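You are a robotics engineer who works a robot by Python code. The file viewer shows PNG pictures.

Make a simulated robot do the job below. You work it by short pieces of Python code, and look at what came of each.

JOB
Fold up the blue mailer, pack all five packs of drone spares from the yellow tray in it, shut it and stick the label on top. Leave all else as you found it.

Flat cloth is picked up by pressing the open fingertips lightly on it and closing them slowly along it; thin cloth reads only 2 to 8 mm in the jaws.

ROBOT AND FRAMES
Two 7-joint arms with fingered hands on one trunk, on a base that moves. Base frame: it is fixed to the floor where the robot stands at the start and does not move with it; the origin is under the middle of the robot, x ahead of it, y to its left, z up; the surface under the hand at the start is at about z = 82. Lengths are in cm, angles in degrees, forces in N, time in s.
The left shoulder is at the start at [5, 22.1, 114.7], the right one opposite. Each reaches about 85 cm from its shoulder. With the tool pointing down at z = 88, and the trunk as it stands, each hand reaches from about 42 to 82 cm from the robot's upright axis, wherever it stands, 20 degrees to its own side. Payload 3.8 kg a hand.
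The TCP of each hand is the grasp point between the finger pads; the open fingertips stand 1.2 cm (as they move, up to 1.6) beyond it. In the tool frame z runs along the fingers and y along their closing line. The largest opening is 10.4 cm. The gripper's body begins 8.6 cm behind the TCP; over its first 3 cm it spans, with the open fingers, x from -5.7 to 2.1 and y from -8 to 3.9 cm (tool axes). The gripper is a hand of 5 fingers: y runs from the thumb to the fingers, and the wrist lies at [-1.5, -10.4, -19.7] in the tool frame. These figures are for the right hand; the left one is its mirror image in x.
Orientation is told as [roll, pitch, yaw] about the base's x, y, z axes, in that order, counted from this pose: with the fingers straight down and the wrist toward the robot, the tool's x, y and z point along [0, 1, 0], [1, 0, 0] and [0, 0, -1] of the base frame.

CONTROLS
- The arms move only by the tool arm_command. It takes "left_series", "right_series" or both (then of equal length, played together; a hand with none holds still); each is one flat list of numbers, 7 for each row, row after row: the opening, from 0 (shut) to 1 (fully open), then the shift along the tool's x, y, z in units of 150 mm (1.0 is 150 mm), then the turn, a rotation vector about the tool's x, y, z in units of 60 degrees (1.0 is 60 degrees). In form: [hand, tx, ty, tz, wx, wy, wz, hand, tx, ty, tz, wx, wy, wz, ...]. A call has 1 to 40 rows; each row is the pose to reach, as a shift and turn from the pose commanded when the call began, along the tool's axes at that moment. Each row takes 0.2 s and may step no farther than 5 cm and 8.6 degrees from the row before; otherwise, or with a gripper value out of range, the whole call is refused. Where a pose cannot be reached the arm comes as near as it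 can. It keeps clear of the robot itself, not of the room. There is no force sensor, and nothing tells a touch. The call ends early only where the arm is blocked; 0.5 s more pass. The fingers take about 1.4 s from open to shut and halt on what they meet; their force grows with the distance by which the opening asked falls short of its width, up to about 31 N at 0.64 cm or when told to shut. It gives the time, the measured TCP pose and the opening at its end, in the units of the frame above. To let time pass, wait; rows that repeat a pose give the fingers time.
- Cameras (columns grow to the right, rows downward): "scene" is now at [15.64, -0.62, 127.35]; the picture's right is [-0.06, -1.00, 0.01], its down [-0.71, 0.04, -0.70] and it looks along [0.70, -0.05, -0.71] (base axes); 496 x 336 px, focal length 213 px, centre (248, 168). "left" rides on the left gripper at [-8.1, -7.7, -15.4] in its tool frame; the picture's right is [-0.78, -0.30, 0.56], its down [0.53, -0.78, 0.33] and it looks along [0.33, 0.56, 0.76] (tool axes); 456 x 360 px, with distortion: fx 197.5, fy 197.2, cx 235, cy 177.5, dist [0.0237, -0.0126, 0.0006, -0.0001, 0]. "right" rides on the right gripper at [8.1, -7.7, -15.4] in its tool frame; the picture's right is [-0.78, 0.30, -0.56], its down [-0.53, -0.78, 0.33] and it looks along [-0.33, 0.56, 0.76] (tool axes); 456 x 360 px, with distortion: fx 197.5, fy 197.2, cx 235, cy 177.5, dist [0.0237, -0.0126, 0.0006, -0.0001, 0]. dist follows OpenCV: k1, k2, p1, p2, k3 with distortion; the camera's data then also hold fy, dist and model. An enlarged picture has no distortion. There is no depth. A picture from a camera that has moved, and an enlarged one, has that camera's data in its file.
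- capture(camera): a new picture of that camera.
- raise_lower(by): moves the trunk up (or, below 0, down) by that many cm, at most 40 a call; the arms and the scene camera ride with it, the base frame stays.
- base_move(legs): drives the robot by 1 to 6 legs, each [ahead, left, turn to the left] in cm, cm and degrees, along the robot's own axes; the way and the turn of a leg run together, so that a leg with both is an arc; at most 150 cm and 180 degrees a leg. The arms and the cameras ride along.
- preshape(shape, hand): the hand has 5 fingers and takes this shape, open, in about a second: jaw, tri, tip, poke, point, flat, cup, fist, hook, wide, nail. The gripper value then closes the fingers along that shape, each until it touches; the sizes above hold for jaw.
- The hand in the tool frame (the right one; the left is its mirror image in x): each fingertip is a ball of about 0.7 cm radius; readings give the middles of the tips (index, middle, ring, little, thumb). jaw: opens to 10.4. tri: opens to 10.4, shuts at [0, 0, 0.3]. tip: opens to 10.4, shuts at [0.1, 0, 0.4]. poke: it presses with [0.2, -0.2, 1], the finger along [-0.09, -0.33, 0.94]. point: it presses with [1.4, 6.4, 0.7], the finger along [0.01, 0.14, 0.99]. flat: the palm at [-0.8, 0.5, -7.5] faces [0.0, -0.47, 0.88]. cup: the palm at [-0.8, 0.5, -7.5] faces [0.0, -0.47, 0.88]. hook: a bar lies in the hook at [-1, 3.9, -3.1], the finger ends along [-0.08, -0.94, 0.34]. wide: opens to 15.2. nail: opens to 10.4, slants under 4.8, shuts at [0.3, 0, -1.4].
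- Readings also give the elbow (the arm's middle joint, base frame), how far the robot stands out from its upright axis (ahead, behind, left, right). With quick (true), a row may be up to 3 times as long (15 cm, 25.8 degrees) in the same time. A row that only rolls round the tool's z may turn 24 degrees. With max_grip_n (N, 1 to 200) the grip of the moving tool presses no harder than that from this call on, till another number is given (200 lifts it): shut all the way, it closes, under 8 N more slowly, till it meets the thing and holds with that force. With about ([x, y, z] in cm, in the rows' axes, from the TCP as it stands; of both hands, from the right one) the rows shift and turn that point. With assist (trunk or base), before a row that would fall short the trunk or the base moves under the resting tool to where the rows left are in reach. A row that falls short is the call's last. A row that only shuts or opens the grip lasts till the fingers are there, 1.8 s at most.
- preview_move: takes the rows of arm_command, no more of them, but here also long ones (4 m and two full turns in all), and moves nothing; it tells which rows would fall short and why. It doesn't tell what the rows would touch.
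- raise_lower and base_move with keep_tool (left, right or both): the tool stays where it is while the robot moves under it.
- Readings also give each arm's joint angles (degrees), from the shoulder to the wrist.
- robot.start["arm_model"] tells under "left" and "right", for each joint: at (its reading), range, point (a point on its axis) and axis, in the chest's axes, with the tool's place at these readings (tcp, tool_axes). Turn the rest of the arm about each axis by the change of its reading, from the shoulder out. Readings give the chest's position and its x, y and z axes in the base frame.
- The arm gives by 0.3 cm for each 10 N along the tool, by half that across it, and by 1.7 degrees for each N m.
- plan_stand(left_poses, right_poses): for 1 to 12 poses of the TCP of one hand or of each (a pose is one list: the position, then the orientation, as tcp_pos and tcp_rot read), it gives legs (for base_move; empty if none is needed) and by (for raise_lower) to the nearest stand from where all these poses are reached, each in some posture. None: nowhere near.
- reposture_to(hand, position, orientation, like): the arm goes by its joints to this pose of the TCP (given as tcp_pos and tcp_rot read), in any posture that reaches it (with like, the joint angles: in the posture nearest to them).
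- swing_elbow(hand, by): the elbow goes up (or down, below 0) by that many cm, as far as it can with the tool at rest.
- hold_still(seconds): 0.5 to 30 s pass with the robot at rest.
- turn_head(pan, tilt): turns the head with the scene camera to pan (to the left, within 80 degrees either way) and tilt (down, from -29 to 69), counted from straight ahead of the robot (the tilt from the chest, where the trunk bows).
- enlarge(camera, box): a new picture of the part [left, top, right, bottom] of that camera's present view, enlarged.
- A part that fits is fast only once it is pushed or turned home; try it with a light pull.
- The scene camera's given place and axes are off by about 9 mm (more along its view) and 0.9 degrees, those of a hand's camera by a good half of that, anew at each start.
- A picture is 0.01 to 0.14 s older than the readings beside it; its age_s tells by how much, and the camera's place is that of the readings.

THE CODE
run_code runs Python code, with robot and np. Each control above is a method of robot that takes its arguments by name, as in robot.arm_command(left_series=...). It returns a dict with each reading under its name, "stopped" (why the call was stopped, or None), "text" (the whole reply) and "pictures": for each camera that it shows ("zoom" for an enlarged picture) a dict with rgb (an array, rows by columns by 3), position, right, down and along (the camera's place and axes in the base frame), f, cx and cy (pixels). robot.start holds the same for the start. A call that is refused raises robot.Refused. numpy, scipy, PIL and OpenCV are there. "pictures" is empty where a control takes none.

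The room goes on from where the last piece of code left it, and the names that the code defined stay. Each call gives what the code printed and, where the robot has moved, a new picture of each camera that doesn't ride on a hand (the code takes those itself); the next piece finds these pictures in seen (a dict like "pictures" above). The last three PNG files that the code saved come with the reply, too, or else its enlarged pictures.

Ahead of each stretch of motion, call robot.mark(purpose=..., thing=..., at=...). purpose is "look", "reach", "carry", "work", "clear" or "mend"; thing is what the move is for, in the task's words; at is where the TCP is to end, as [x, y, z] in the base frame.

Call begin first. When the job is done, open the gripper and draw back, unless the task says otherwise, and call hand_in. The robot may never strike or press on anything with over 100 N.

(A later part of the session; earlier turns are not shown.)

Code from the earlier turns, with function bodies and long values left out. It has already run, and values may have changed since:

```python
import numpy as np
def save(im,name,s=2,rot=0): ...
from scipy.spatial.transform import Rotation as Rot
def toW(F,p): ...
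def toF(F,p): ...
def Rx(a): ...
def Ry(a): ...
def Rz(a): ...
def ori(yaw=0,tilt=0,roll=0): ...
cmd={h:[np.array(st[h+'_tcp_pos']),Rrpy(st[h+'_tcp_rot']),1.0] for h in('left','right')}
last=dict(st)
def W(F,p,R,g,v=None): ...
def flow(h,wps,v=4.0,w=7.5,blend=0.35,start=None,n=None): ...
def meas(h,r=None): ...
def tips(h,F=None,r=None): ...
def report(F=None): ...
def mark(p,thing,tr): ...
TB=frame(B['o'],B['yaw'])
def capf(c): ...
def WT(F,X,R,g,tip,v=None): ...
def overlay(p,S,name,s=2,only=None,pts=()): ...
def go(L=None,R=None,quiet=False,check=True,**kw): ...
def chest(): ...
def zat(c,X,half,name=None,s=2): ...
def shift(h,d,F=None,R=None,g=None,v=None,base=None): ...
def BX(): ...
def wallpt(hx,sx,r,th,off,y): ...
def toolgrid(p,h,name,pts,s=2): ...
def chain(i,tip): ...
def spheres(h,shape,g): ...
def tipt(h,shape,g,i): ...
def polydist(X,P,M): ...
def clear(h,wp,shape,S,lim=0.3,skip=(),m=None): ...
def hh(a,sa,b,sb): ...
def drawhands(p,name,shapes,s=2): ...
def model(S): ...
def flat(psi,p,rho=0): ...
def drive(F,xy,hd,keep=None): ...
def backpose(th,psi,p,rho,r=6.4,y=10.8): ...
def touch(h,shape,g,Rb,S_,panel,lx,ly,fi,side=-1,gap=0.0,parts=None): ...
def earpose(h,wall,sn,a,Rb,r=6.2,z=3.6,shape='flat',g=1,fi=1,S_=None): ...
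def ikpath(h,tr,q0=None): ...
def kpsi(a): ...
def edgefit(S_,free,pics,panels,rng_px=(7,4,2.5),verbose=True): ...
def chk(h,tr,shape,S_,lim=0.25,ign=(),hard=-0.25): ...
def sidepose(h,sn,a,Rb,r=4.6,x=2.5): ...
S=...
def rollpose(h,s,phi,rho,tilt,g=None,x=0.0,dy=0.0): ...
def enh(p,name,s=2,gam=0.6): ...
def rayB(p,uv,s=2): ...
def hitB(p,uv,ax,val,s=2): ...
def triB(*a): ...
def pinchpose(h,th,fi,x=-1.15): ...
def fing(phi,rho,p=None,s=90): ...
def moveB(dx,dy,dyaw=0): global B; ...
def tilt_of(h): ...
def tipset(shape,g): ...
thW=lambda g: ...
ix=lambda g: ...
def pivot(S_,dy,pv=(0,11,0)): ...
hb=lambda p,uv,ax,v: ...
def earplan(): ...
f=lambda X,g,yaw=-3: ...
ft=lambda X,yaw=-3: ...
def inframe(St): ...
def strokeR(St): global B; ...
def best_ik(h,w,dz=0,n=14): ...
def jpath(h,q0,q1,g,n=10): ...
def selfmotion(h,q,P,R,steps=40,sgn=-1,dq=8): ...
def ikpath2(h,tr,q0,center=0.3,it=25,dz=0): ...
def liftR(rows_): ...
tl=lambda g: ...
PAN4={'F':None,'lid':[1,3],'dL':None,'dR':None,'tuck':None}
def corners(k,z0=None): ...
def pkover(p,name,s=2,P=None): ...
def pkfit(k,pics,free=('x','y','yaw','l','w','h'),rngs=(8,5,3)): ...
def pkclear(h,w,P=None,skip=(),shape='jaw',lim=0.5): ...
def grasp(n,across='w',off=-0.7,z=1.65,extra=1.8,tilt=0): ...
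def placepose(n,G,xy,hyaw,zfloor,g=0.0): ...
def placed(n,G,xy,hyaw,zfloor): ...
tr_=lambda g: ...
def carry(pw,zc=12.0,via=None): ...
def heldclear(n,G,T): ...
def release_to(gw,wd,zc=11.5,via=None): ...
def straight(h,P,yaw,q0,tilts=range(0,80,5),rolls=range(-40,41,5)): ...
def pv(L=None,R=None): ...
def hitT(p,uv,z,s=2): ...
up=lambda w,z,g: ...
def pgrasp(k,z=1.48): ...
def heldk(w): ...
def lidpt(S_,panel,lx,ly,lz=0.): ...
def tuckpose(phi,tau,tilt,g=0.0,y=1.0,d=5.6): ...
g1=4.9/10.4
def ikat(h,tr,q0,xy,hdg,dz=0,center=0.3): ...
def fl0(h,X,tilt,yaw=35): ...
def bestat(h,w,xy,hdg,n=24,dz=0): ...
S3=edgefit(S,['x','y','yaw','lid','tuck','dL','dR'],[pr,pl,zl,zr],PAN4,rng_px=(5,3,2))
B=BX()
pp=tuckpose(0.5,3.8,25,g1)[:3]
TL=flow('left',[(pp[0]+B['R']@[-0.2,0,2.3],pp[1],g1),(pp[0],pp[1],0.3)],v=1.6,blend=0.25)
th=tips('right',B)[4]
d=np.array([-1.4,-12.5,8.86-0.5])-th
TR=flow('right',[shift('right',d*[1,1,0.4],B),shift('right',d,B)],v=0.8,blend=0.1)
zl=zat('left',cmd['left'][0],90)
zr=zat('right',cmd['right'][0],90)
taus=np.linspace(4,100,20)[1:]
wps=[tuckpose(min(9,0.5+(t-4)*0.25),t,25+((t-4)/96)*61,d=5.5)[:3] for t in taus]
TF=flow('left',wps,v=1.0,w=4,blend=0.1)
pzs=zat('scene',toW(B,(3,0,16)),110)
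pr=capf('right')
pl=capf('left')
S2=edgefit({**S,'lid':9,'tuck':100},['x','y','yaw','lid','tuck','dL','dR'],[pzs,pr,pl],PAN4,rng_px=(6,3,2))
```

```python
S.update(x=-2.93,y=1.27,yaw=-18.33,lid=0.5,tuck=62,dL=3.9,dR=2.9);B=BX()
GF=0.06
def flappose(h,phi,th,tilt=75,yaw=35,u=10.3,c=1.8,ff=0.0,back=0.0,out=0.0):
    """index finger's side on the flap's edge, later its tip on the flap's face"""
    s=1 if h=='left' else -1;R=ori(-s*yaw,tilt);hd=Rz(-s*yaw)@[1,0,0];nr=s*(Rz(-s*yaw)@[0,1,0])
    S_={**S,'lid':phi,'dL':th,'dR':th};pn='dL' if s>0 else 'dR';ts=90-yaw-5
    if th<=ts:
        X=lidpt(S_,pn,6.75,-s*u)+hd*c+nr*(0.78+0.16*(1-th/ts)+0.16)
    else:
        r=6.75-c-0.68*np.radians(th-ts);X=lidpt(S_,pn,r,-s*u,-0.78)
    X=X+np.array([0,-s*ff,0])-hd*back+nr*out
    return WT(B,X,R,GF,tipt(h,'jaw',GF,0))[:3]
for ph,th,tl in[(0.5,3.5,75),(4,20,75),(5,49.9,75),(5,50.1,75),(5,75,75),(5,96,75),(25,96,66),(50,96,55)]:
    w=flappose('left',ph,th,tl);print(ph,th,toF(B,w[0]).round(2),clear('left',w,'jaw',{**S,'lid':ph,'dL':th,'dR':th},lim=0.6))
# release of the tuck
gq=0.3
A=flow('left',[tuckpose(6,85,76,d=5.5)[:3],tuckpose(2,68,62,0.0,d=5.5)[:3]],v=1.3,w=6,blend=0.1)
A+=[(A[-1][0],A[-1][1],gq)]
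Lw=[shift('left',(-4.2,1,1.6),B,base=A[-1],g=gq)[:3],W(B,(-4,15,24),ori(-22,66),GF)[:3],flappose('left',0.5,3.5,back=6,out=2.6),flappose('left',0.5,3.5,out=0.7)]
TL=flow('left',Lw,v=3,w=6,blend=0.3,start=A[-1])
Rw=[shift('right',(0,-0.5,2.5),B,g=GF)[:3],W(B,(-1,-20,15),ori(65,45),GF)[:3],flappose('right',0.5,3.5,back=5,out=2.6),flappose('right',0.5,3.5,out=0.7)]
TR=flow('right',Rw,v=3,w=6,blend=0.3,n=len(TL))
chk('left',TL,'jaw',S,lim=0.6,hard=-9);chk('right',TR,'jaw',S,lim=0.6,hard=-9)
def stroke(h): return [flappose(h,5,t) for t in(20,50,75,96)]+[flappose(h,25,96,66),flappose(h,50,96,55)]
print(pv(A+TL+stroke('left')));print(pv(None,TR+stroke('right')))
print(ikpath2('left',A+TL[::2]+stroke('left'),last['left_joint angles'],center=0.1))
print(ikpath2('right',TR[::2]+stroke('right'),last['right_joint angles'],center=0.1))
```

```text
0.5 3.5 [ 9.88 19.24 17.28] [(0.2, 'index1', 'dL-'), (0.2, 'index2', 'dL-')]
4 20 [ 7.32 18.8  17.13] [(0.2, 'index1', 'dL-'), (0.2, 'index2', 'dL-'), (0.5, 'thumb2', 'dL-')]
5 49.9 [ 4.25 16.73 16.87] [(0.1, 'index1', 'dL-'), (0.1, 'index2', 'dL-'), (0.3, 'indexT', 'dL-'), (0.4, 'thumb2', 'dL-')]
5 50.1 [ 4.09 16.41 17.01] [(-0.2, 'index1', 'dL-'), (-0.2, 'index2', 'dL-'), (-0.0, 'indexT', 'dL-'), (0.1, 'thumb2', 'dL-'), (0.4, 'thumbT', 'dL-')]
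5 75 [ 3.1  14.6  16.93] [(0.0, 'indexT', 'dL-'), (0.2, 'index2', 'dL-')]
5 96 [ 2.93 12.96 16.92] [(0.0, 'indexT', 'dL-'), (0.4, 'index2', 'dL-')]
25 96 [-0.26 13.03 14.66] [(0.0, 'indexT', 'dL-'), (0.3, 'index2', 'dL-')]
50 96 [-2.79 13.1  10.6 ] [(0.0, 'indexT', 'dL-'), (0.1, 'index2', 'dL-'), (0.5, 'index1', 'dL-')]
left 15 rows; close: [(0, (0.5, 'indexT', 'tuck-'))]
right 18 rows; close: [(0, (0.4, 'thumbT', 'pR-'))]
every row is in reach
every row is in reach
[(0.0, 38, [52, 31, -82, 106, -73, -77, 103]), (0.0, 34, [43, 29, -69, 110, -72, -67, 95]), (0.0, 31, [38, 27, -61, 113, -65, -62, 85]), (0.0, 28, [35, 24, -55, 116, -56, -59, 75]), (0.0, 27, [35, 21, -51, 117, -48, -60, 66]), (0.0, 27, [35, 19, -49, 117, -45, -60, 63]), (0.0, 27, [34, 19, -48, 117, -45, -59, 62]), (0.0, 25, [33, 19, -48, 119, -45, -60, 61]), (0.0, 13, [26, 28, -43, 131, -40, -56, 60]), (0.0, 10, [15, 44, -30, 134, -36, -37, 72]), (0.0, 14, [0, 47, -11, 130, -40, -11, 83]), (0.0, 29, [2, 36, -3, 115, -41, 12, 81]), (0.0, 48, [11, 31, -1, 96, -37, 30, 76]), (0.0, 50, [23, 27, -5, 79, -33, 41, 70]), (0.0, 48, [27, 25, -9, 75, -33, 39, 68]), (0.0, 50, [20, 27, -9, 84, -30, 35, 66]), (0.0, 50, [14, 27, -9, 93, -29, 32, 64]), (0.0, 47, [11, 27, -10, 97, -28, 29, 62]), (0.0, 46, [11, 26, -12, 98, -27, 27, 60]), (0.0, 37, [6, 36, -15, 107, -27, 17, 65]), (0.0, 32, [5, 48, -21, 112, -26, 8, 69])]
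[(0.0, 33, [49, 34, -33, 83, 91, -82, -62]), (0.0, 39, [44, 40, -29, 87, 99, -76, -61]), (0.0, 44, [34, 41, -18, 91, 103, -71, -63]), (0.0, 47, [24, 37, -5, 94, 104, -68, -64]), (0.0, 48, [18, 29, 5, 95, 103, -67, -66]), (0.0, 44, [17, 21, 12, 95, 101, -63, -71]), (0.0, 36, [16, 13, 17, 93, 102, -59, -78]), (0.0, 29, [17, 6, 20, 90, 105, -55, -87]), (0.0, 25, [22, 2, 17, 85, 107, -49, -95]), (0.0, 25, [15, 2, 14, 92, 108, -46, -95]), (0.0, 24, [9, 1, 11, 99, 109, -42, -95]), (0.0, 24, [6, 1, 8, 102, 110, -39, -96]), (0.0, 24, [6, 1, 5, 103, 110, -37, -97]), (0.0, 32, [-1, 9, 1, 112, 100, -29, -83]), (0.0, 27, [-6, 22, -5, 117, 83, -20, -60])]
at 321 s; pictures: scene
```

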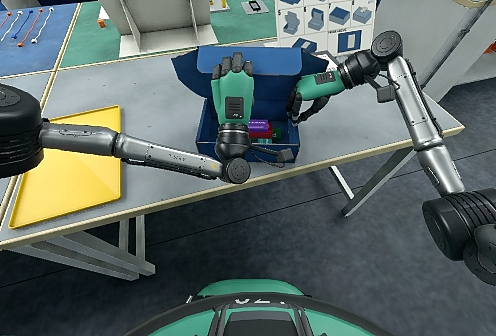

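```python
TL=flow('left',Lw,v=3,w=6,blend=0.3,start=A[-1],n=18)
mark('clear','tuck of the lid',A);go(A,quiet=True)
mark('reach','dust flaps of the lid',TL);go(TL,TR)
report(B);print(tips('left',B).round(2),tips('right',B).round(2))
pzs=zat('scene',toW(B,(3,0,16)),110);pr=capf('right');pl=capf('left')
S2=edgefit(S,['x','y','yaw','lid','tuck','dL','dR'],[pzs,pr,pl],PAN4,rng_px=(8,4,2))
overlay(pzs,S2,'s.png',only=('F','lid','dL','dR','tuck'));overlay(pr,S2,'r.png',only=('F','lid','dL','dR','tuck'));overlay(pl,S2,'l.png',only=('F','lid','dL','dR','tuck'))
```

```text
left tcp [12.96 16.99 17.33] off [-0.1   0.15  0.05] 0.3deg w 0.63 q [26, 14, 4, 76, -55, 46, 79]
right tcp [  0.75 -20.76  17.33] off [0.16 0.   0.05] 0.3deg w 0.52 q [20, 11, 6, 84, 122, -40, -101]
left tcp [10.13 19.92 17.33] off [-0.14  0.11  0.05] 0.3deg w 0.63 q [26, 14, 4, 76, -55, 46, 79]
right tcp [ 10.42 -19.76  17.33] off [0.15 0.05 0.05] 0.3deg w 0.52 q [20, 11, 6, 84, 122, -40, -101]
[[10.18 19.12 18.22]
 [11.26 20.54 18.24]
 [11.91 21.97 18.45]
 [11.93 23.86 18.9 ]
 [10.18 19.84 16.15]] [[ 10.62 -18.95  18.25]
 [ 11.59 -20.22  18.19]
 [ 12.32 -21.85  18.32]
 [ 12.16 -23.76  18.74]
 [ 10.45 -19.75  16.22]]
{'x': -3.27, 'y': 1.32, 'yaw': -18.19, 'lid': 1.03, 'tuck': 66.74, 'dL': 2.97, 'dR': 0.32} n 247 med 0.073
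at 330 s; pictures: scene, s.png, r.png, l.png
```

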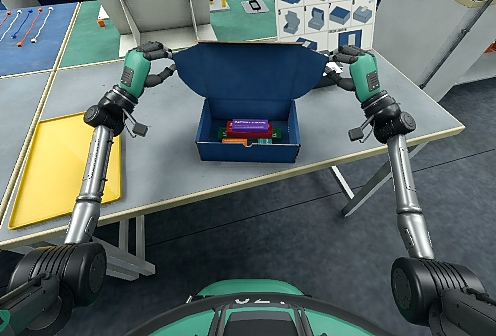

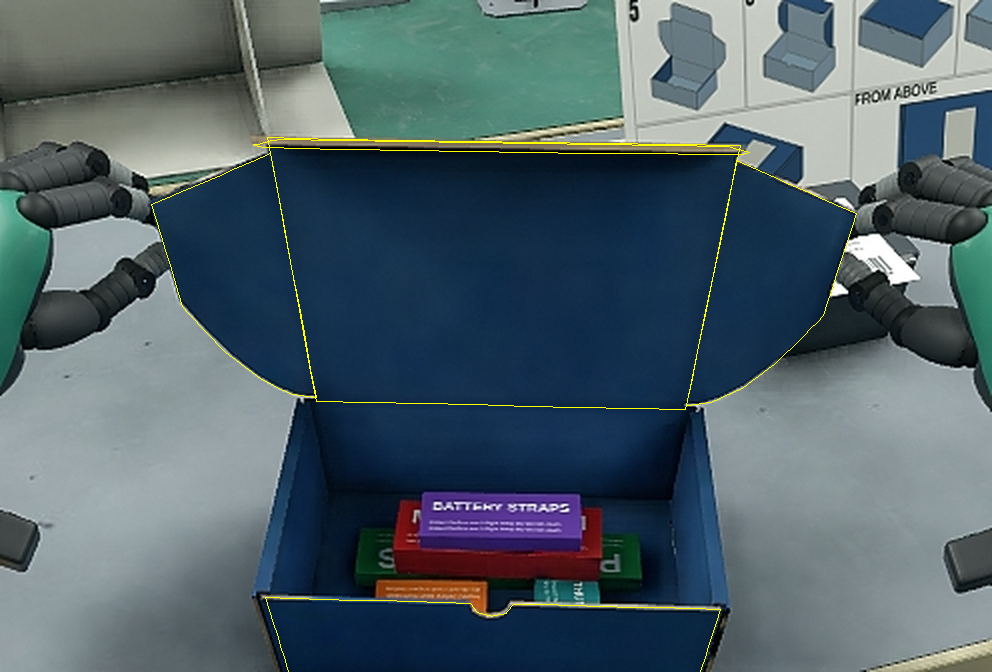

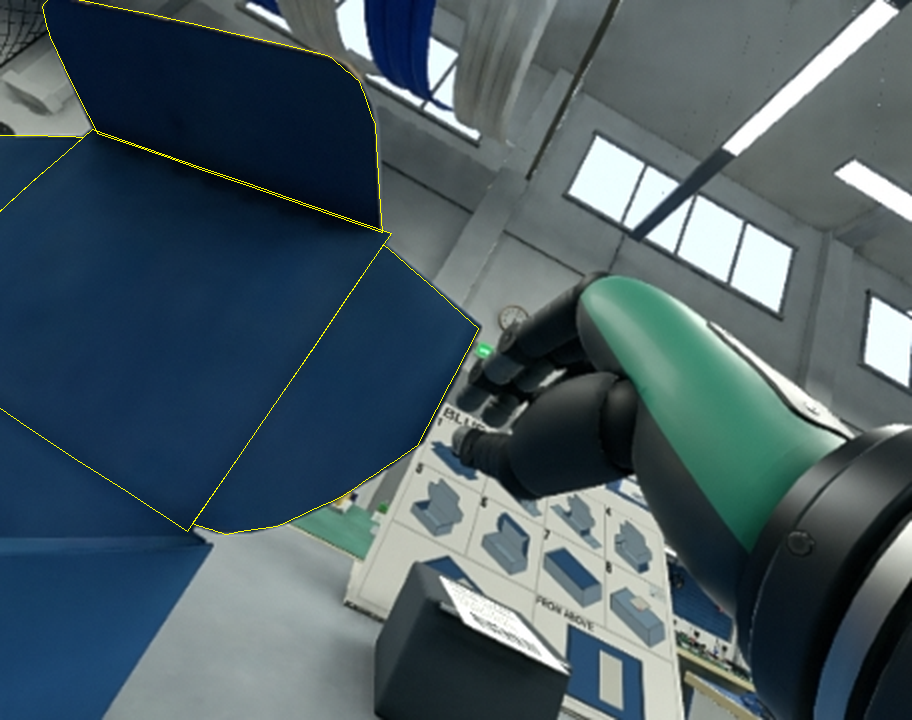

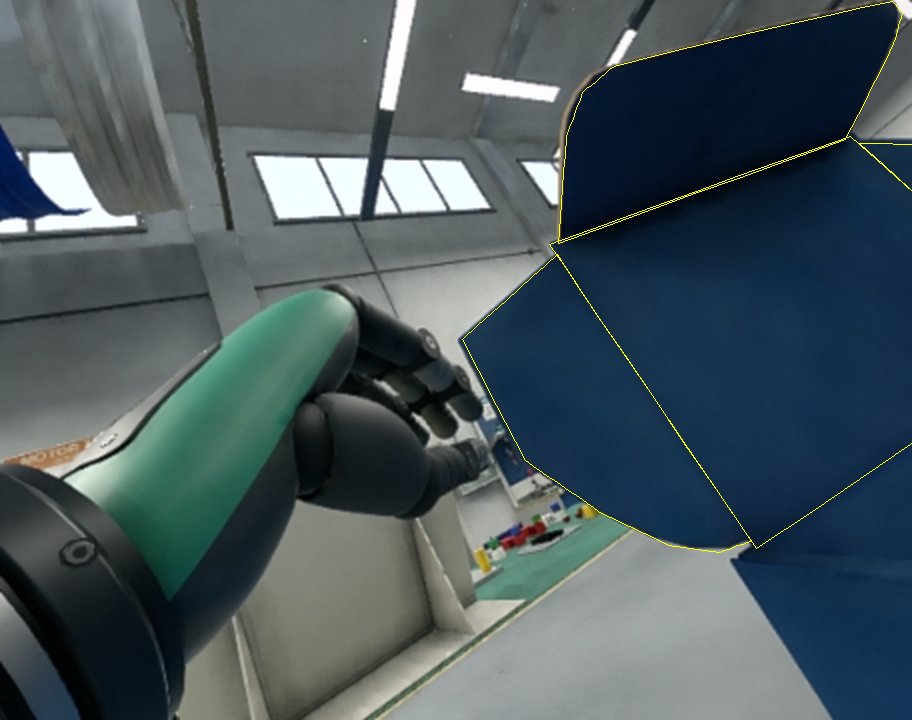

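```python
S.update(x=-3.15,y=1.3,yaw=-18.22,lid=0.8,tuck=66,dL=3,dR=1.5);B=BX()
U=9.9
def fstroke(h,pts): return [flappose(h,ph,th,tl,u=U,ff=ff) for ph,th,tl,ff in pts]
pts=[(0.8,2,75,0.05),(3,6,75,0.25),(4,14,75,0.4),(4.5,22,75,0.5),(5,30,75,0.5)]
TL=flow('left',fstroke('left',pts),v=0.6,blend=0.08,n=11);TR=flow('right',fstroke('right',pts),v=0.6,blend=0.08,n=11)
mark('work','dust flaps of the lid',TL);go(TL,TR)
def look(S0,free=('x','y','yaw','lid','tuck','dL','dR'),pan=None,rp=(8,4,2)):
    global pzs,pr,pl
    pzs=zat('scene',toW(B,(1,0,14)),100);pr=capf('right');pl=capf('left')
    S2=edgefit(S0,list(free),[pzs,pr,pl],pan or PAN4,rng_px=rp);on=('F','lid','dL','dR','tuck')
    overlay(pzs,S2,'s.png',only=on);overlay(pr,S2,'r.png',only=on);overlay(pl,S2,'l.png',only=on)
    for h in('left','right'):
        P,R=meas(h);print(h,'off',((P-cmd[h][0])@B['R']).round(2),'index',tips(h,B)[0].round(2),'dev',(tips(h,B)[0]-toF(B,cmd[h][0]+cmd[h][1]@tipt(h,'jaw',cmd[h][2],0))).round(2))
    return S2
S2=look({**S,'lid':5,'dL':28,'dR':28})
```

```text
left tcp [ 7.99 16.52 16.61] off [-0.2   0.24  0.01] 0.5deg w 0.59 q [16, 14, 4, 89, -55, 42, 80]
right tcp [ -2.93 -17.75  16.69] off [-0.01 -0.26  0.09] 0.5deg w 0.56 q [11, 12, 4, 95, 125, -36, -102]
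{'x': -3.45, 'y': 1.35, 'yaw': -18.64, 'lid': 3.95, 'tuck': 66.86, 'dL': 32.04, 'dR': 27.64} n 293 med 0.058
left off [-0.27  0.16  0.01] index [ 6.01 17.11 17.49] dev [-0.27  0.2   0.01]
right off [ 0.07 -0.25  0.09] index [  6.45 -17.19  17.69] dev [ 0.18 -0.27  0.22]
at 333 s; pictures: scene, s.png, r.png, l.png
```

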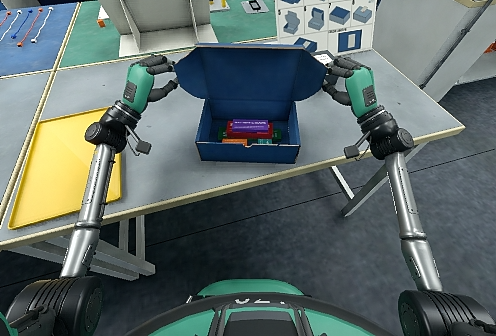

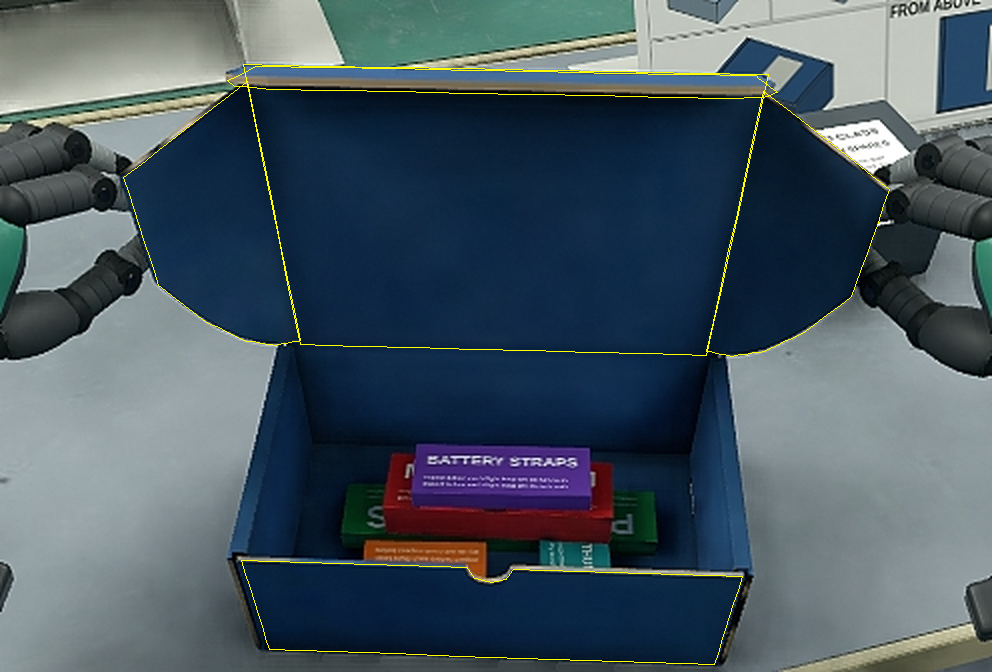

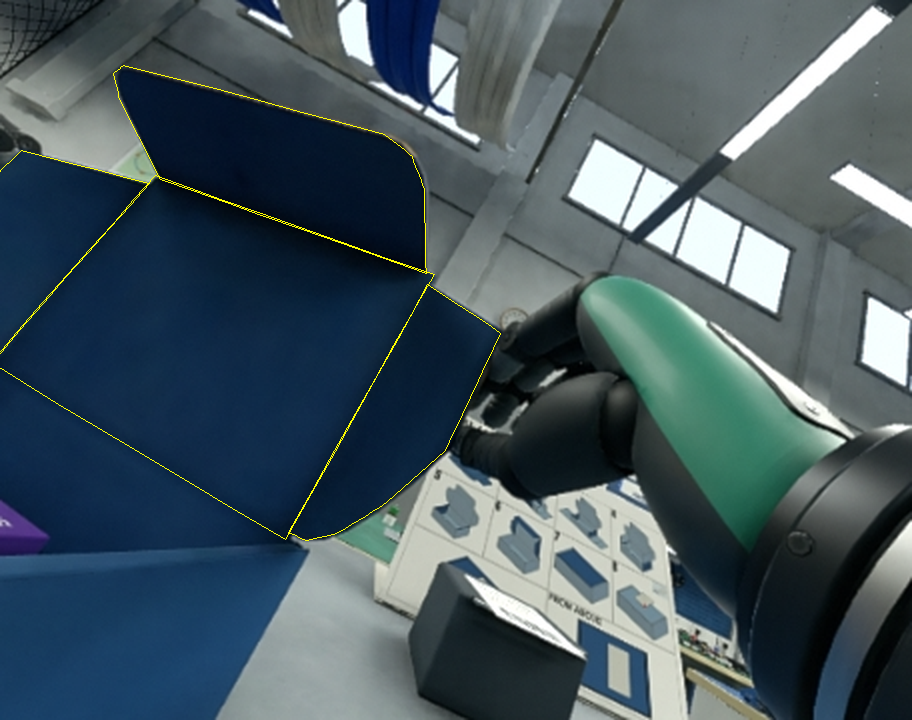

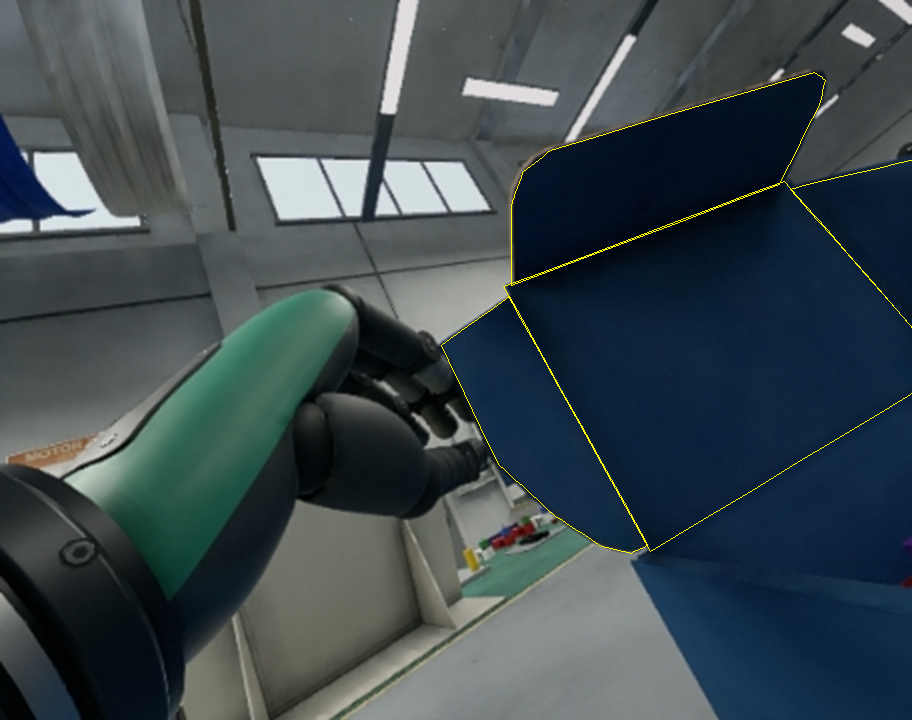

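```python
pts=[(5.5,42,75,0.45),(6,60,75,0.15),(6,72,75,0.2),(6,84,75,0.25),(6,95,75,0.25)]
TL=flow('left',fstroke('left',pts),v=0.7,blend=0.1,n=11);TR=flow('right',fstroke('right',pts),v=0.7,blend=0.1,n=11)
go(TL,TR,quiet=True)
S2=look({**S2,'lid':5,'dL':94,'dR':94})
```

```text
{'x': -3.48, 'y': 1.28, 'yaw': -18.87, 'lid': 4.86, 'tuck': 67.32, 'dL': 96.73, 'dR': 97.7} n 431 med 0.09
left off [-0.26  0.17  0.05] index [ 2.71 12.13 17.36] dev [-0.26  0.2   0.05]
right off [ 0.11 -0.03  0.04] index [  3.08 -11.84  17.3 ] dev [ 0.11  0.08 -0.01]
at 335 s; pictures: scene, s.png, r.png, l.png
```

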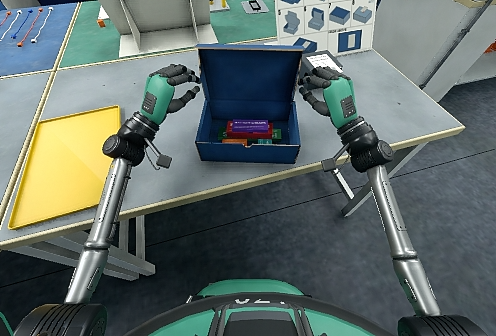

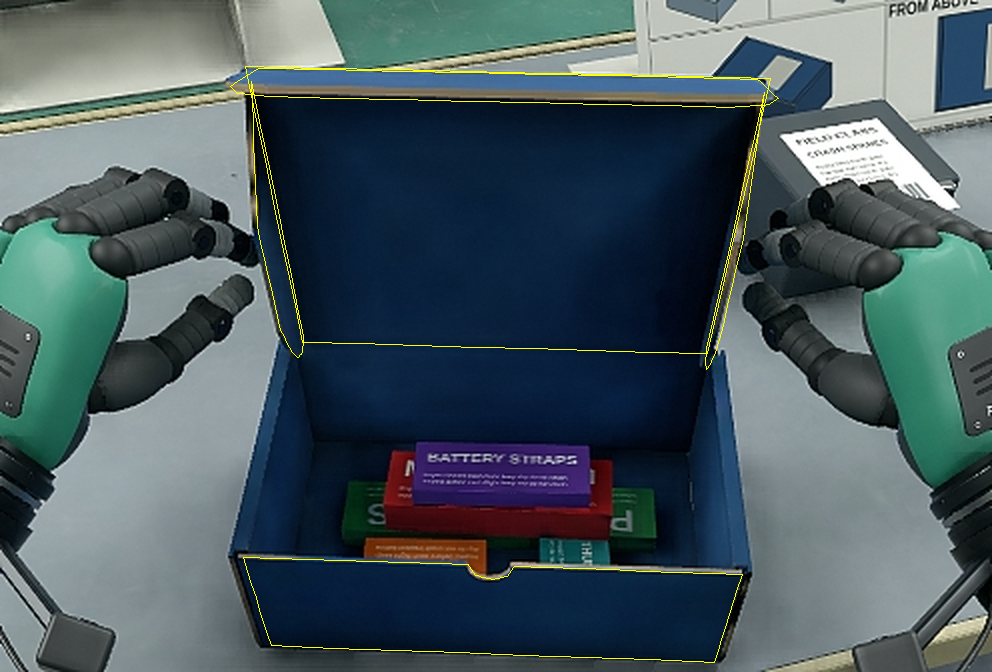

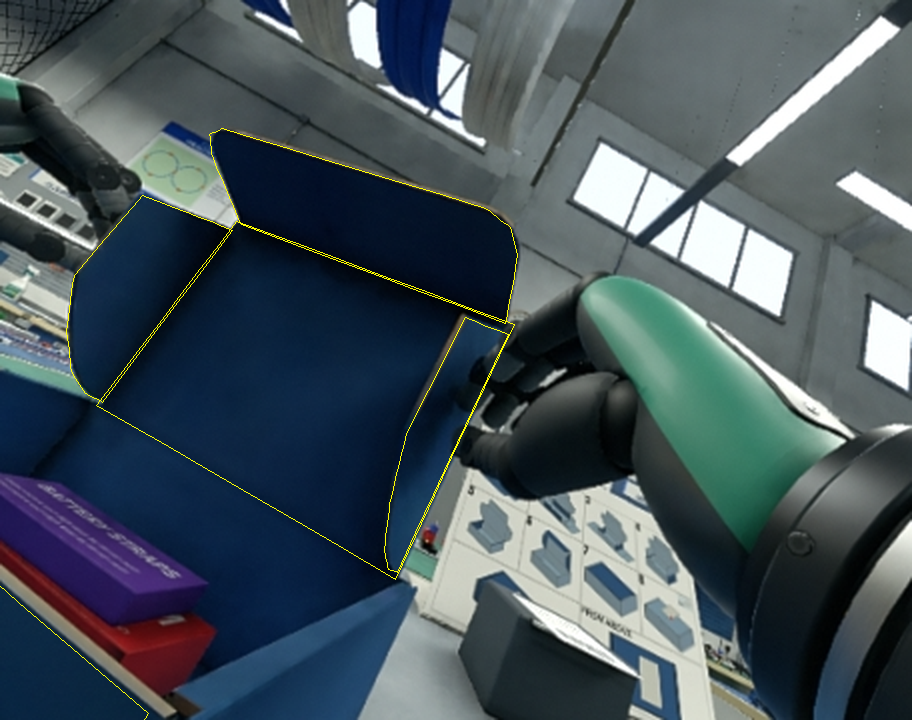

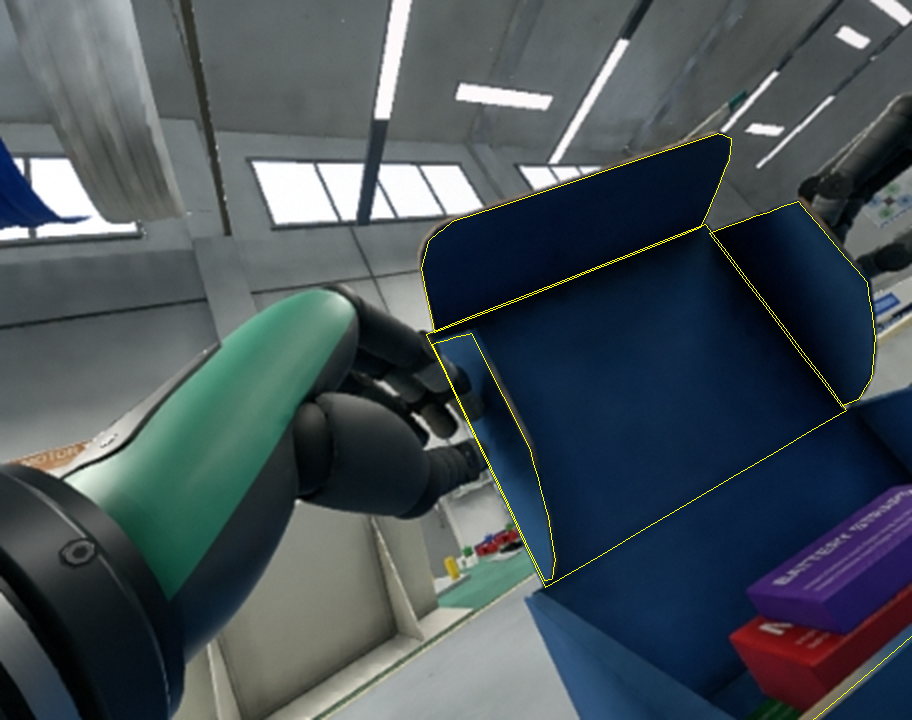

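```python
S=dict(S2);B=BX()
Ml=model(S)['lid'][1];hg=toW(TB,Ml[:3,3]);ax=B['R'][:,1]
def pull(h,dphi,tilt):
    s=1 if h=='left' else -1;t=tipt(h,'jaw',GF,0);X=cmd[h][0]+cmd[h][1]@t
    X=hg+Rot.from_rotvec(-ax*np.radians(dphi)).apply(X-hg);R=B['R']@ori(-s*35,tilt);return (X-R@t,R,GF)
ds=np.linspace(0,43,9)[1:]
TL=flow('left',[pull('left',d,75-d*22/43) for d in ds],v=0.9,w=4,blend=0.1,n=13);TR=flow('right',[pull('right',d,75-d*22/43) for d in ds],v=0.9,w=4,blend=0.1,n=13)
for h,T in(('left',TL),('right',TR)):print(toF(B,T[-1][0]).round(2),clear(h,T[-1],'jaw',{**S,'lid':48},lim=0.7))
mark('work','lid of the mailer',TL);go(TL,TR,quiet=True)
S2=look({**S,'lid':47})
```

```text
[-2.33 13.1  10.67] [(0.0, 'indexT', 'dL-'), (0.1, 'index2', 'dL-'), (0.4, 'index1', 'dL-')]
[ -2.13 -12.78  10.85] [(-0.2, 'index2', 'dR-'), (-0.2, 'indexT', 'dR-'), (0.1, 'index1', 'dR-'), (0.7, 'middle2', 'dR-')]
{'x': -3.38, 'y': 1.25, 'yaw': -18.66, 'lid': 44.24, 'tuck': 78.13, 'dL': 92.55, 'dR': 97.89} n 314 med 0.11
left off [-0.15  0.13  0.02] index [-2.06 12.24 11.27] dev [-0.14  0.16  0.03]
right off [ 0.01 -0.22  0.04] index [ -1.65 -11.99  11.57] dev [ 0.07 -0.23  0.15]
at 339 s; pictures: scene, s.png, r.png, l.png
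```

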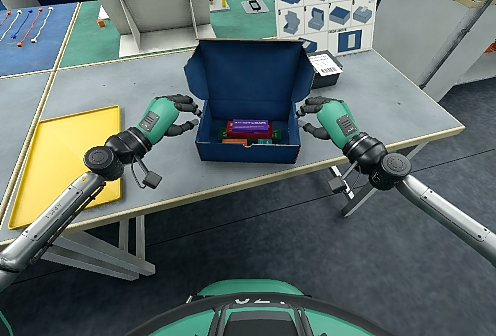

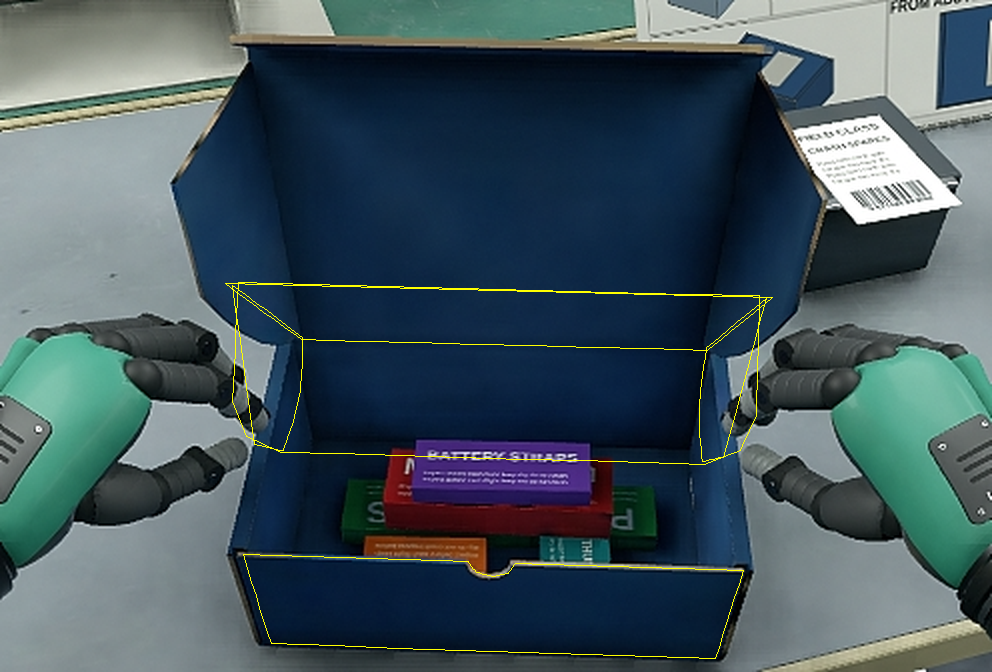

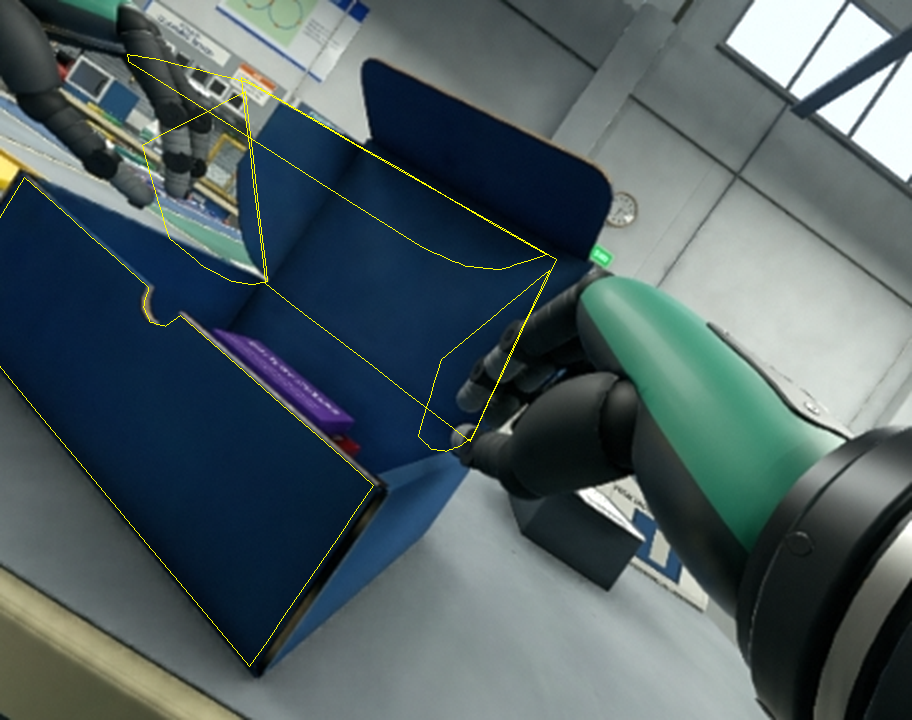

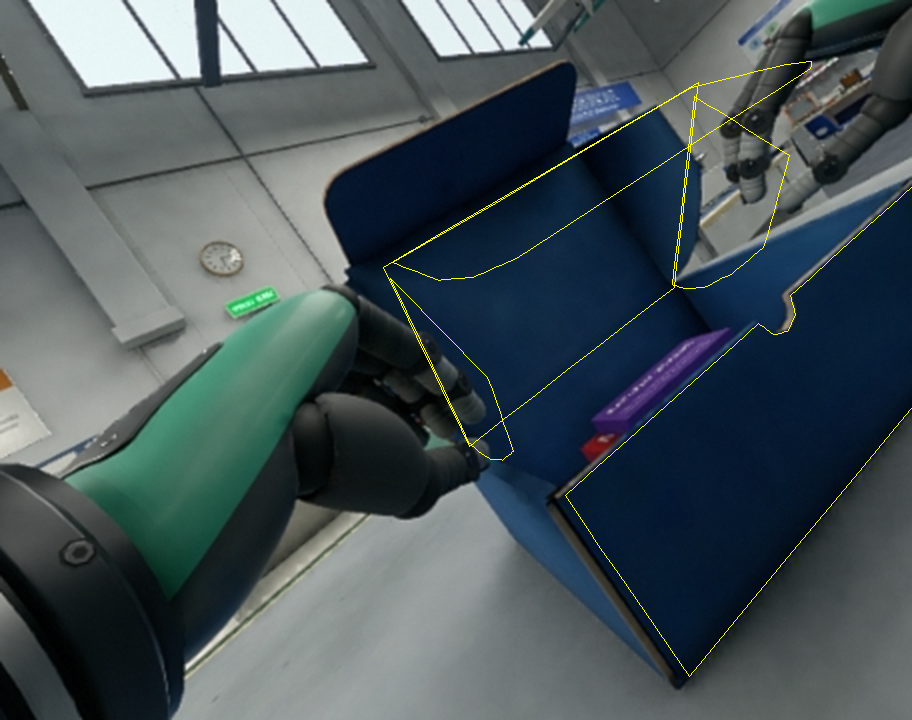

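```python
S2=look({**S,'lid':1,'dL':60,'dR':60,'tuck':67})
a=zat('right',toW(B,(6.5,11.8,8.5)),40,'a.png');b=zat('left',toW(B,(6.5,-11.8,8.5)),40,'b.png');c=zat('scene',toW(B,(6.5,11.8,8.5)),22)
d=zat('scene',toW(B,(6.5,-11.8,8.5)),22)
enh(a,'a.png',gam=0.5);enh(b,'b.png',gam=0.5)
save((255*(np.concatenate([c['rgb'],d['rgb']],1)/255.)**0.55).astype(np.uint8),'c.png',s=1.5)
```

```text
{'x': -3.33, 'y': 1.44, 'yaw': -18.84, 'lid': -0.83, 'tuck': 66.17, 'dL': 63.79, 'dR': 64.35} n 511 med 0.083
left off [-0.15  0.13  0.02] index [-2.06 12.24 11.27] dev [-0.14  0.16  0.03]
right off [ 0.01 -0.22  0.04] index [ -1.65 -11.99  11.57] dev [ 0.07 -0.23  0.15]
at 339 s; pictures: a.png, b.png, c.png
```

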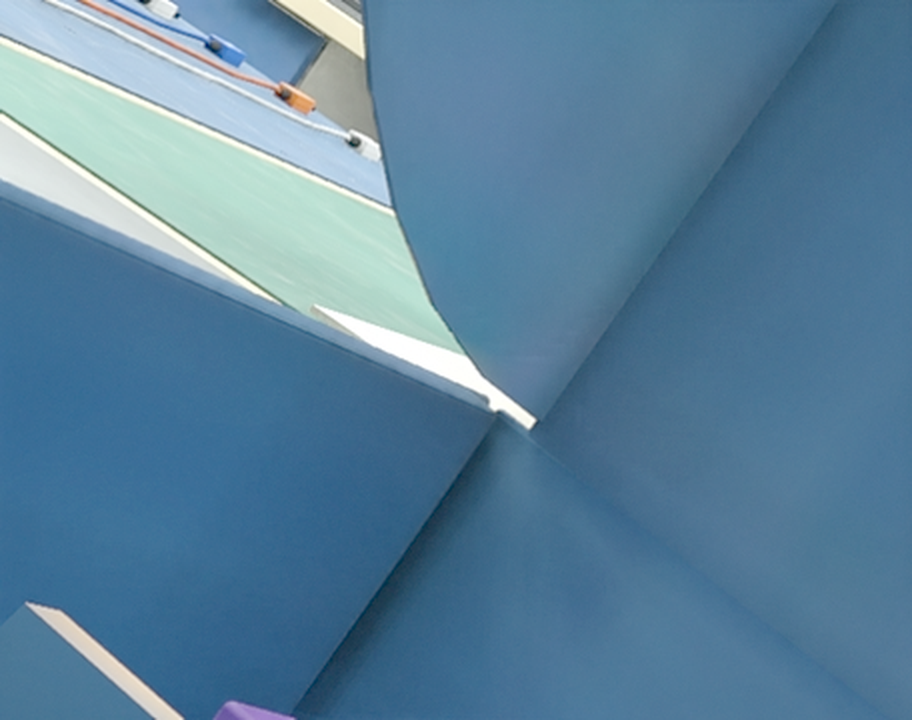

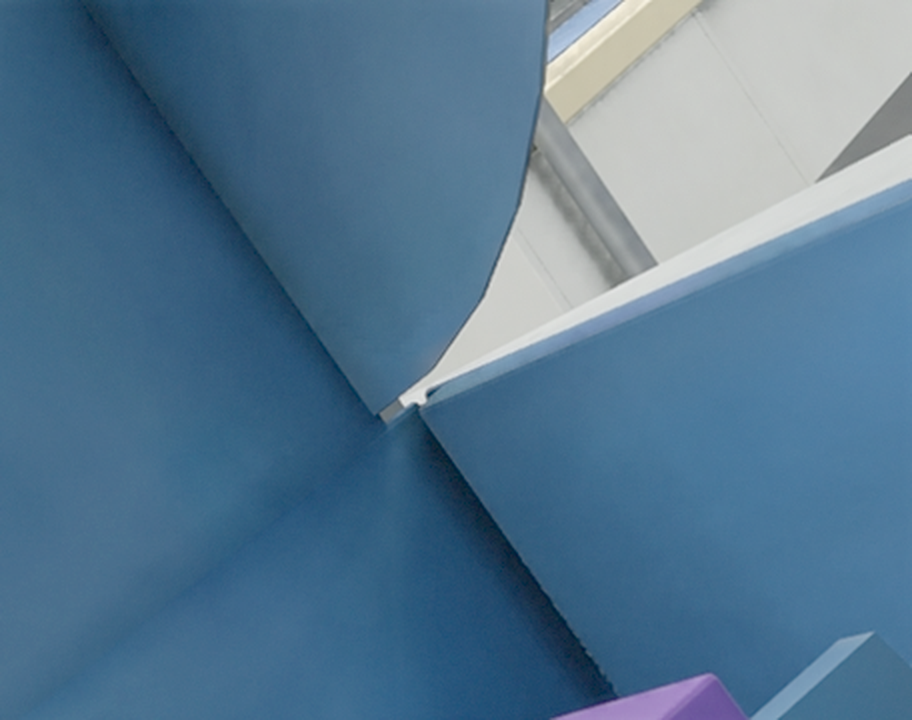

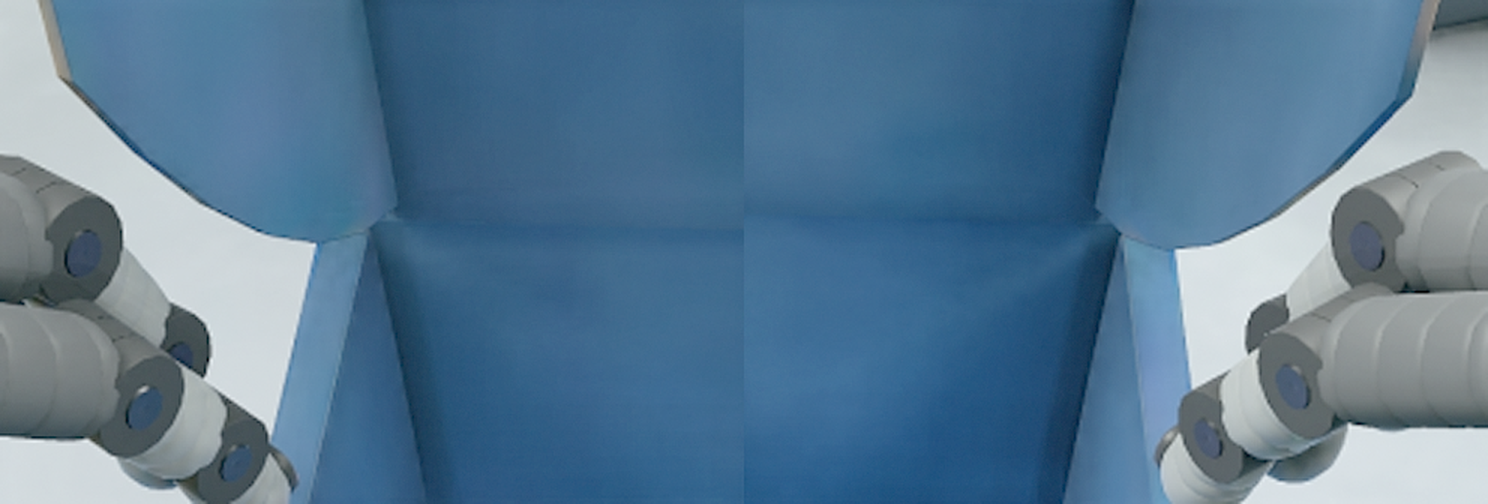

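```python
S.update(S2);S.update(x=-3.35,y=1.36,yaw=-18.75,lid=-0.5);B=BX()
GC=0.5
def cpose(h,phi,th,beta=22,gam=0,ut=11.8,dy=0.0,gap=0.05,g=GC):
    s=1 if h=='left' else -1;b=np.radians(beta)
    ty=np.array([np.cos(b),-s*np.sin(b),0]);tz=np.array([-np.sin(b),-s*np.cos(b),0]);R=np.c_[np.cross(ty,tz),ty,tz]
    R=Rx(s*gam)@R
    tt=R@tipt(h,'jaw',g,4);fs=[R@tipt(h,'jaw',g,i) for i in(0,1)]
    x=0.1+0.68+gap-min(f[0] for f in fs)            # finger pads just behind the lid
    xt=x+tt[0];t=np.radians(th);r=(-xt+0.86*np.cos(t))/np.sin(t)
    y=s*(11.78+r*np.cos(t)+0.86*np.sin(t)+dy)-tt[1]
    p=np.array([x,y,ut-tt[2]]);Q=Ry(-(phi+S['K']-90))
    return W(B,lidpt(S,'lid',0,0)+Q@p,Q@R,g)[:3]
for beta in(18,25):
  for ph,th in[(0,64),(2,95),(55,95)]:
    w=cpose('left',ph,th,beta);print(beta,ph,th,toF(B,w[0]).round(2),toF(B,w[0]+w[1]@tipt('left','jaw',GC,0)).round(1),toF(B,w[0]+w[1]@tipt('left','jaw',GC,4)).round(1),clear('left',w,'jaw',{**S,'lid':ph,'dL':th,'dR':th},lim=0.5))
report(B)
plan={}
for h in('left','right'):
    s=1 if h=='left' else -1
    pre=cpose(h,0,64,dy=0.8);far=cpose(h,0,64,dy=4.5)
    T=flow(h,[shift(h,(-0.3,s*5,2),B,g=0.15)[:3],(far[0]+B['R']@[-1.0,0,-0.5],far[1],GC),pre],v=2.5,w=7,blend=0.3,n=18);plan[h]=T
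    chk(h,T,'jaw',S,lim=0.6,hard=-9)
    K=[cpose(h,2,95)]+[cpose(h,p,95) for p in(15,30,45,55)]
    print(pv(*((T+K,None) if s>0 else (None,T+K))));print(ikpath2(h,T[2::3]+K,last[h+'_joint angles'],center=0.1))
```

```text
18 0 64 [ 6.3  14.6  19.68] [ 9.3 13.3 20.2] [ 3.  15.4 19.7] [(0.0, 'thumbT', 'dL-')]
18 2 95 [ 5.89 11.35 19.6 ] [ 8.9 10.  20.3] [ 2.6 12.2 19.5] [(0.0, 'middleT', 'lid-'), (-0.0, 'thumbT', 'dL-'), (0.1, 'indexT', 'lid-'), (0.3, 'ringT', 'lid-')]
18 55 95 [-2.53 11.35 12.99] [-1.2 10.  15.8] [-4.5 12.2 10.3] [(0.0, 'middleT', 'lid-'), (-0.0, 'thumbT', 'dL-'), (0.1, 'indexT', 'lid-'), (0.3, 'ringT', 'lid-')]
25 0 64 [ 6.49 14.05 19.68] [ 9.3 12.3 20.2] [ 3.3 15.3 19.7] [(-0.0, 'thumbT', 'dL-'), (0.2, 'indexT', 'dL-'), (0.2, 'indexT', 'lid-'), (0.2, 'middleT', 'dL-'), (0.2, 'middleT', 'lid-')]
25 2 95 [ 6.08 10.98 19.61] [ 8.9  9.3 20.3] [ 2.9 12.2 19.5] [(0.0, 'middleT', 'lid-'), (-0.0, 'thumbT', 'dL-'), (0.1, 'indexT', 'lid-'), (0.3, 'ringT', 'lid-')]
25 55 95 [-2.42 10.98 13.14] [-1.2  9.3 15.8] [-4.3 12.2 10.6] [(0.0, 'middleT', 'lid-'), (-0.0, 'thumbT', 'dL-'), (0.1, 'indexT', 'lid-'), (0.3, 'ringT', 'lid-')]
left tcp [-2.55 13.12 10.69] off [-0.15  0.13  0.02] 0.3deg w 0.51 q [2, 43, -16, 114, -68, 11, 108]
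right tcp [ -2.25 -13.12  10.89] off [ 0.   -0.22  0.04] 0.3deg w 0.62 q [4, 51, -26, 119, 122, 6, -79]
left 19 rows; close: []
every row is in reach
[(0.0, 32, [2, 51, -11, 112, -51, 15, 103]), (0.0, 41, [24, 64, -32, 103, -30, 21, 112]), (0.0, 48, [51, 65, -59, 90, -17, 33, 124]), (0.0, 36, [71, 58, -80, 73, -6, 49, 136]), (0.0, 24, [80, 47, -95, 52, 5, 67, 148]), (0.0, 12, [81, 33, -100, 34, 13, 78, 160]), (0.0, 17, [83, 34, -103, 45, 16, 69, 155]), (0.0, 32, [79, 40, -98, 54, 15, 67, 140]), (0.0, 47, [73, 43, -90, 59, 11, 68, 124]), (0.0, 44, [65, 44, -82, 60, 8, 71, 109]), (0.0, 41, [61, 43, -77, 59, 4, 74, 99])]
right 19 rows; close: []
every row is in reach
[(0.0, 25, [-4, 52, -11, 119, 101, -5, -51]), (0.0, 32, [5, 46, -6, 112, 101, -26, -32]), (0.0, 44, [15, 38, -3, 100, 101, -47, -19]), (0.0, 51, [26, 30, -1, 86, 102, -64, -9]), (0.0, 39, [37, 25, -1, 69, 105, -76, 1]), (0.0, 34, [45, 20, -2, 56, 106, -81, 8]), (0.0, 38, [43, 16, -4, 61, 103, -77, 8]), (0.0, 38, [38, 15, -1, 67, 105, -77, -5]), (0.0, 37, [32, 14, 1, 72, 108, -78, -21]), (0.0, 34, [29, 13, 2, 72, 111, -81, -38]), (0.0, 31, [27, 13, 2, 71, 113, -84, -51])]
at 339 s; pictures: scene
```

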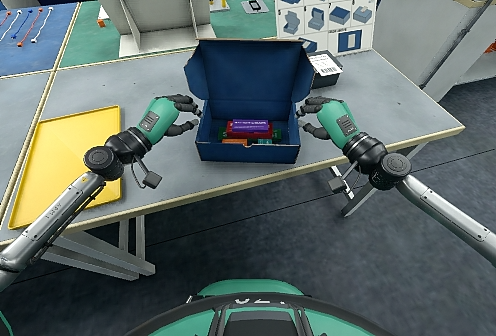

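```python
GC=0.44;BE=21
def cp(h,phi,th,**k): return cpose(h,phi,th,beta=BE,g=GC,**k)
for h in('left','right'):
    s=1 if h=='left' else -1
    pre=cp(h,0,64,dy=0.6,gap=0.3);far=cp(h,0,64,dy=3.5,gap=0.3)
    T=flow(h,[shift(h,(-0.3,s*5,2),B,g=0.15)[:3],(far[0]+B['R']@[-0.6,0,-0.4],far[1],GC),pre],v=2.5,w=7,blend=0.25,n=19);plan[h]=T
    chk(h,T,'jaw',S,lim=0.7,hard=0.15)
mark('mend','dust flaps of the lid',plan['left']);go(plan['left'],plan['right'])
S2=look(S)
print(tips('left',B).round(2),tips('right',B).round(2))
```

```text
left 19 rows; close: [(18, (0.5, 'thumbT', 'dL-'))]
right 19 rows; close: [(18, (0.5, 'thumbT', 'dR-'))]
left tcp [ 7.74 13.2  19.75] off [-0.18  0.16  0.08] 0.4deg w 4.34 q [65, 30, -51, 38, -32, 76, 173]
right tcp [ -1.43 -14.87  19.71] off [ 0.09 -0.1   0.04] 0.1deg w 4.52 q [53, 36, -40, 56, 142, -66, -2]
{'x': -3.28, 'y': 1.34, 'yaw': -18.51, 'lid': 0.26, 'tuck': 64.21, 'dL': 64.56, 'dR': 67.14} n 512 med 0.129
left off [-0.22  0.09  0.08] index [ 9.24 13.4  20.27] dev [-0.35  0.12  0.03]
right off [ 0.12 -0.06  0.04] index [  9.66 -13.37  20.26] dev [ 0.07 -0.09  0.02]
[[ 9.24 13.4  20.27]
 [ 9.36 13.35 18.58]
 [ 9.34 13.62 16.77]
 [10.14 14.66 15.53]
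 [ 3.76 15.61 19.79]] [[  9.66 -13.37  20.26]
 [  9.66 -13.31  18.61]
 [  9.8  -13.71  16.88]
 [ 10.42 -14.76  15.42]
 [  4.03 -15.58  19.79]]
at 343 s; pictures: scene, s.png, r.png, l.png
```

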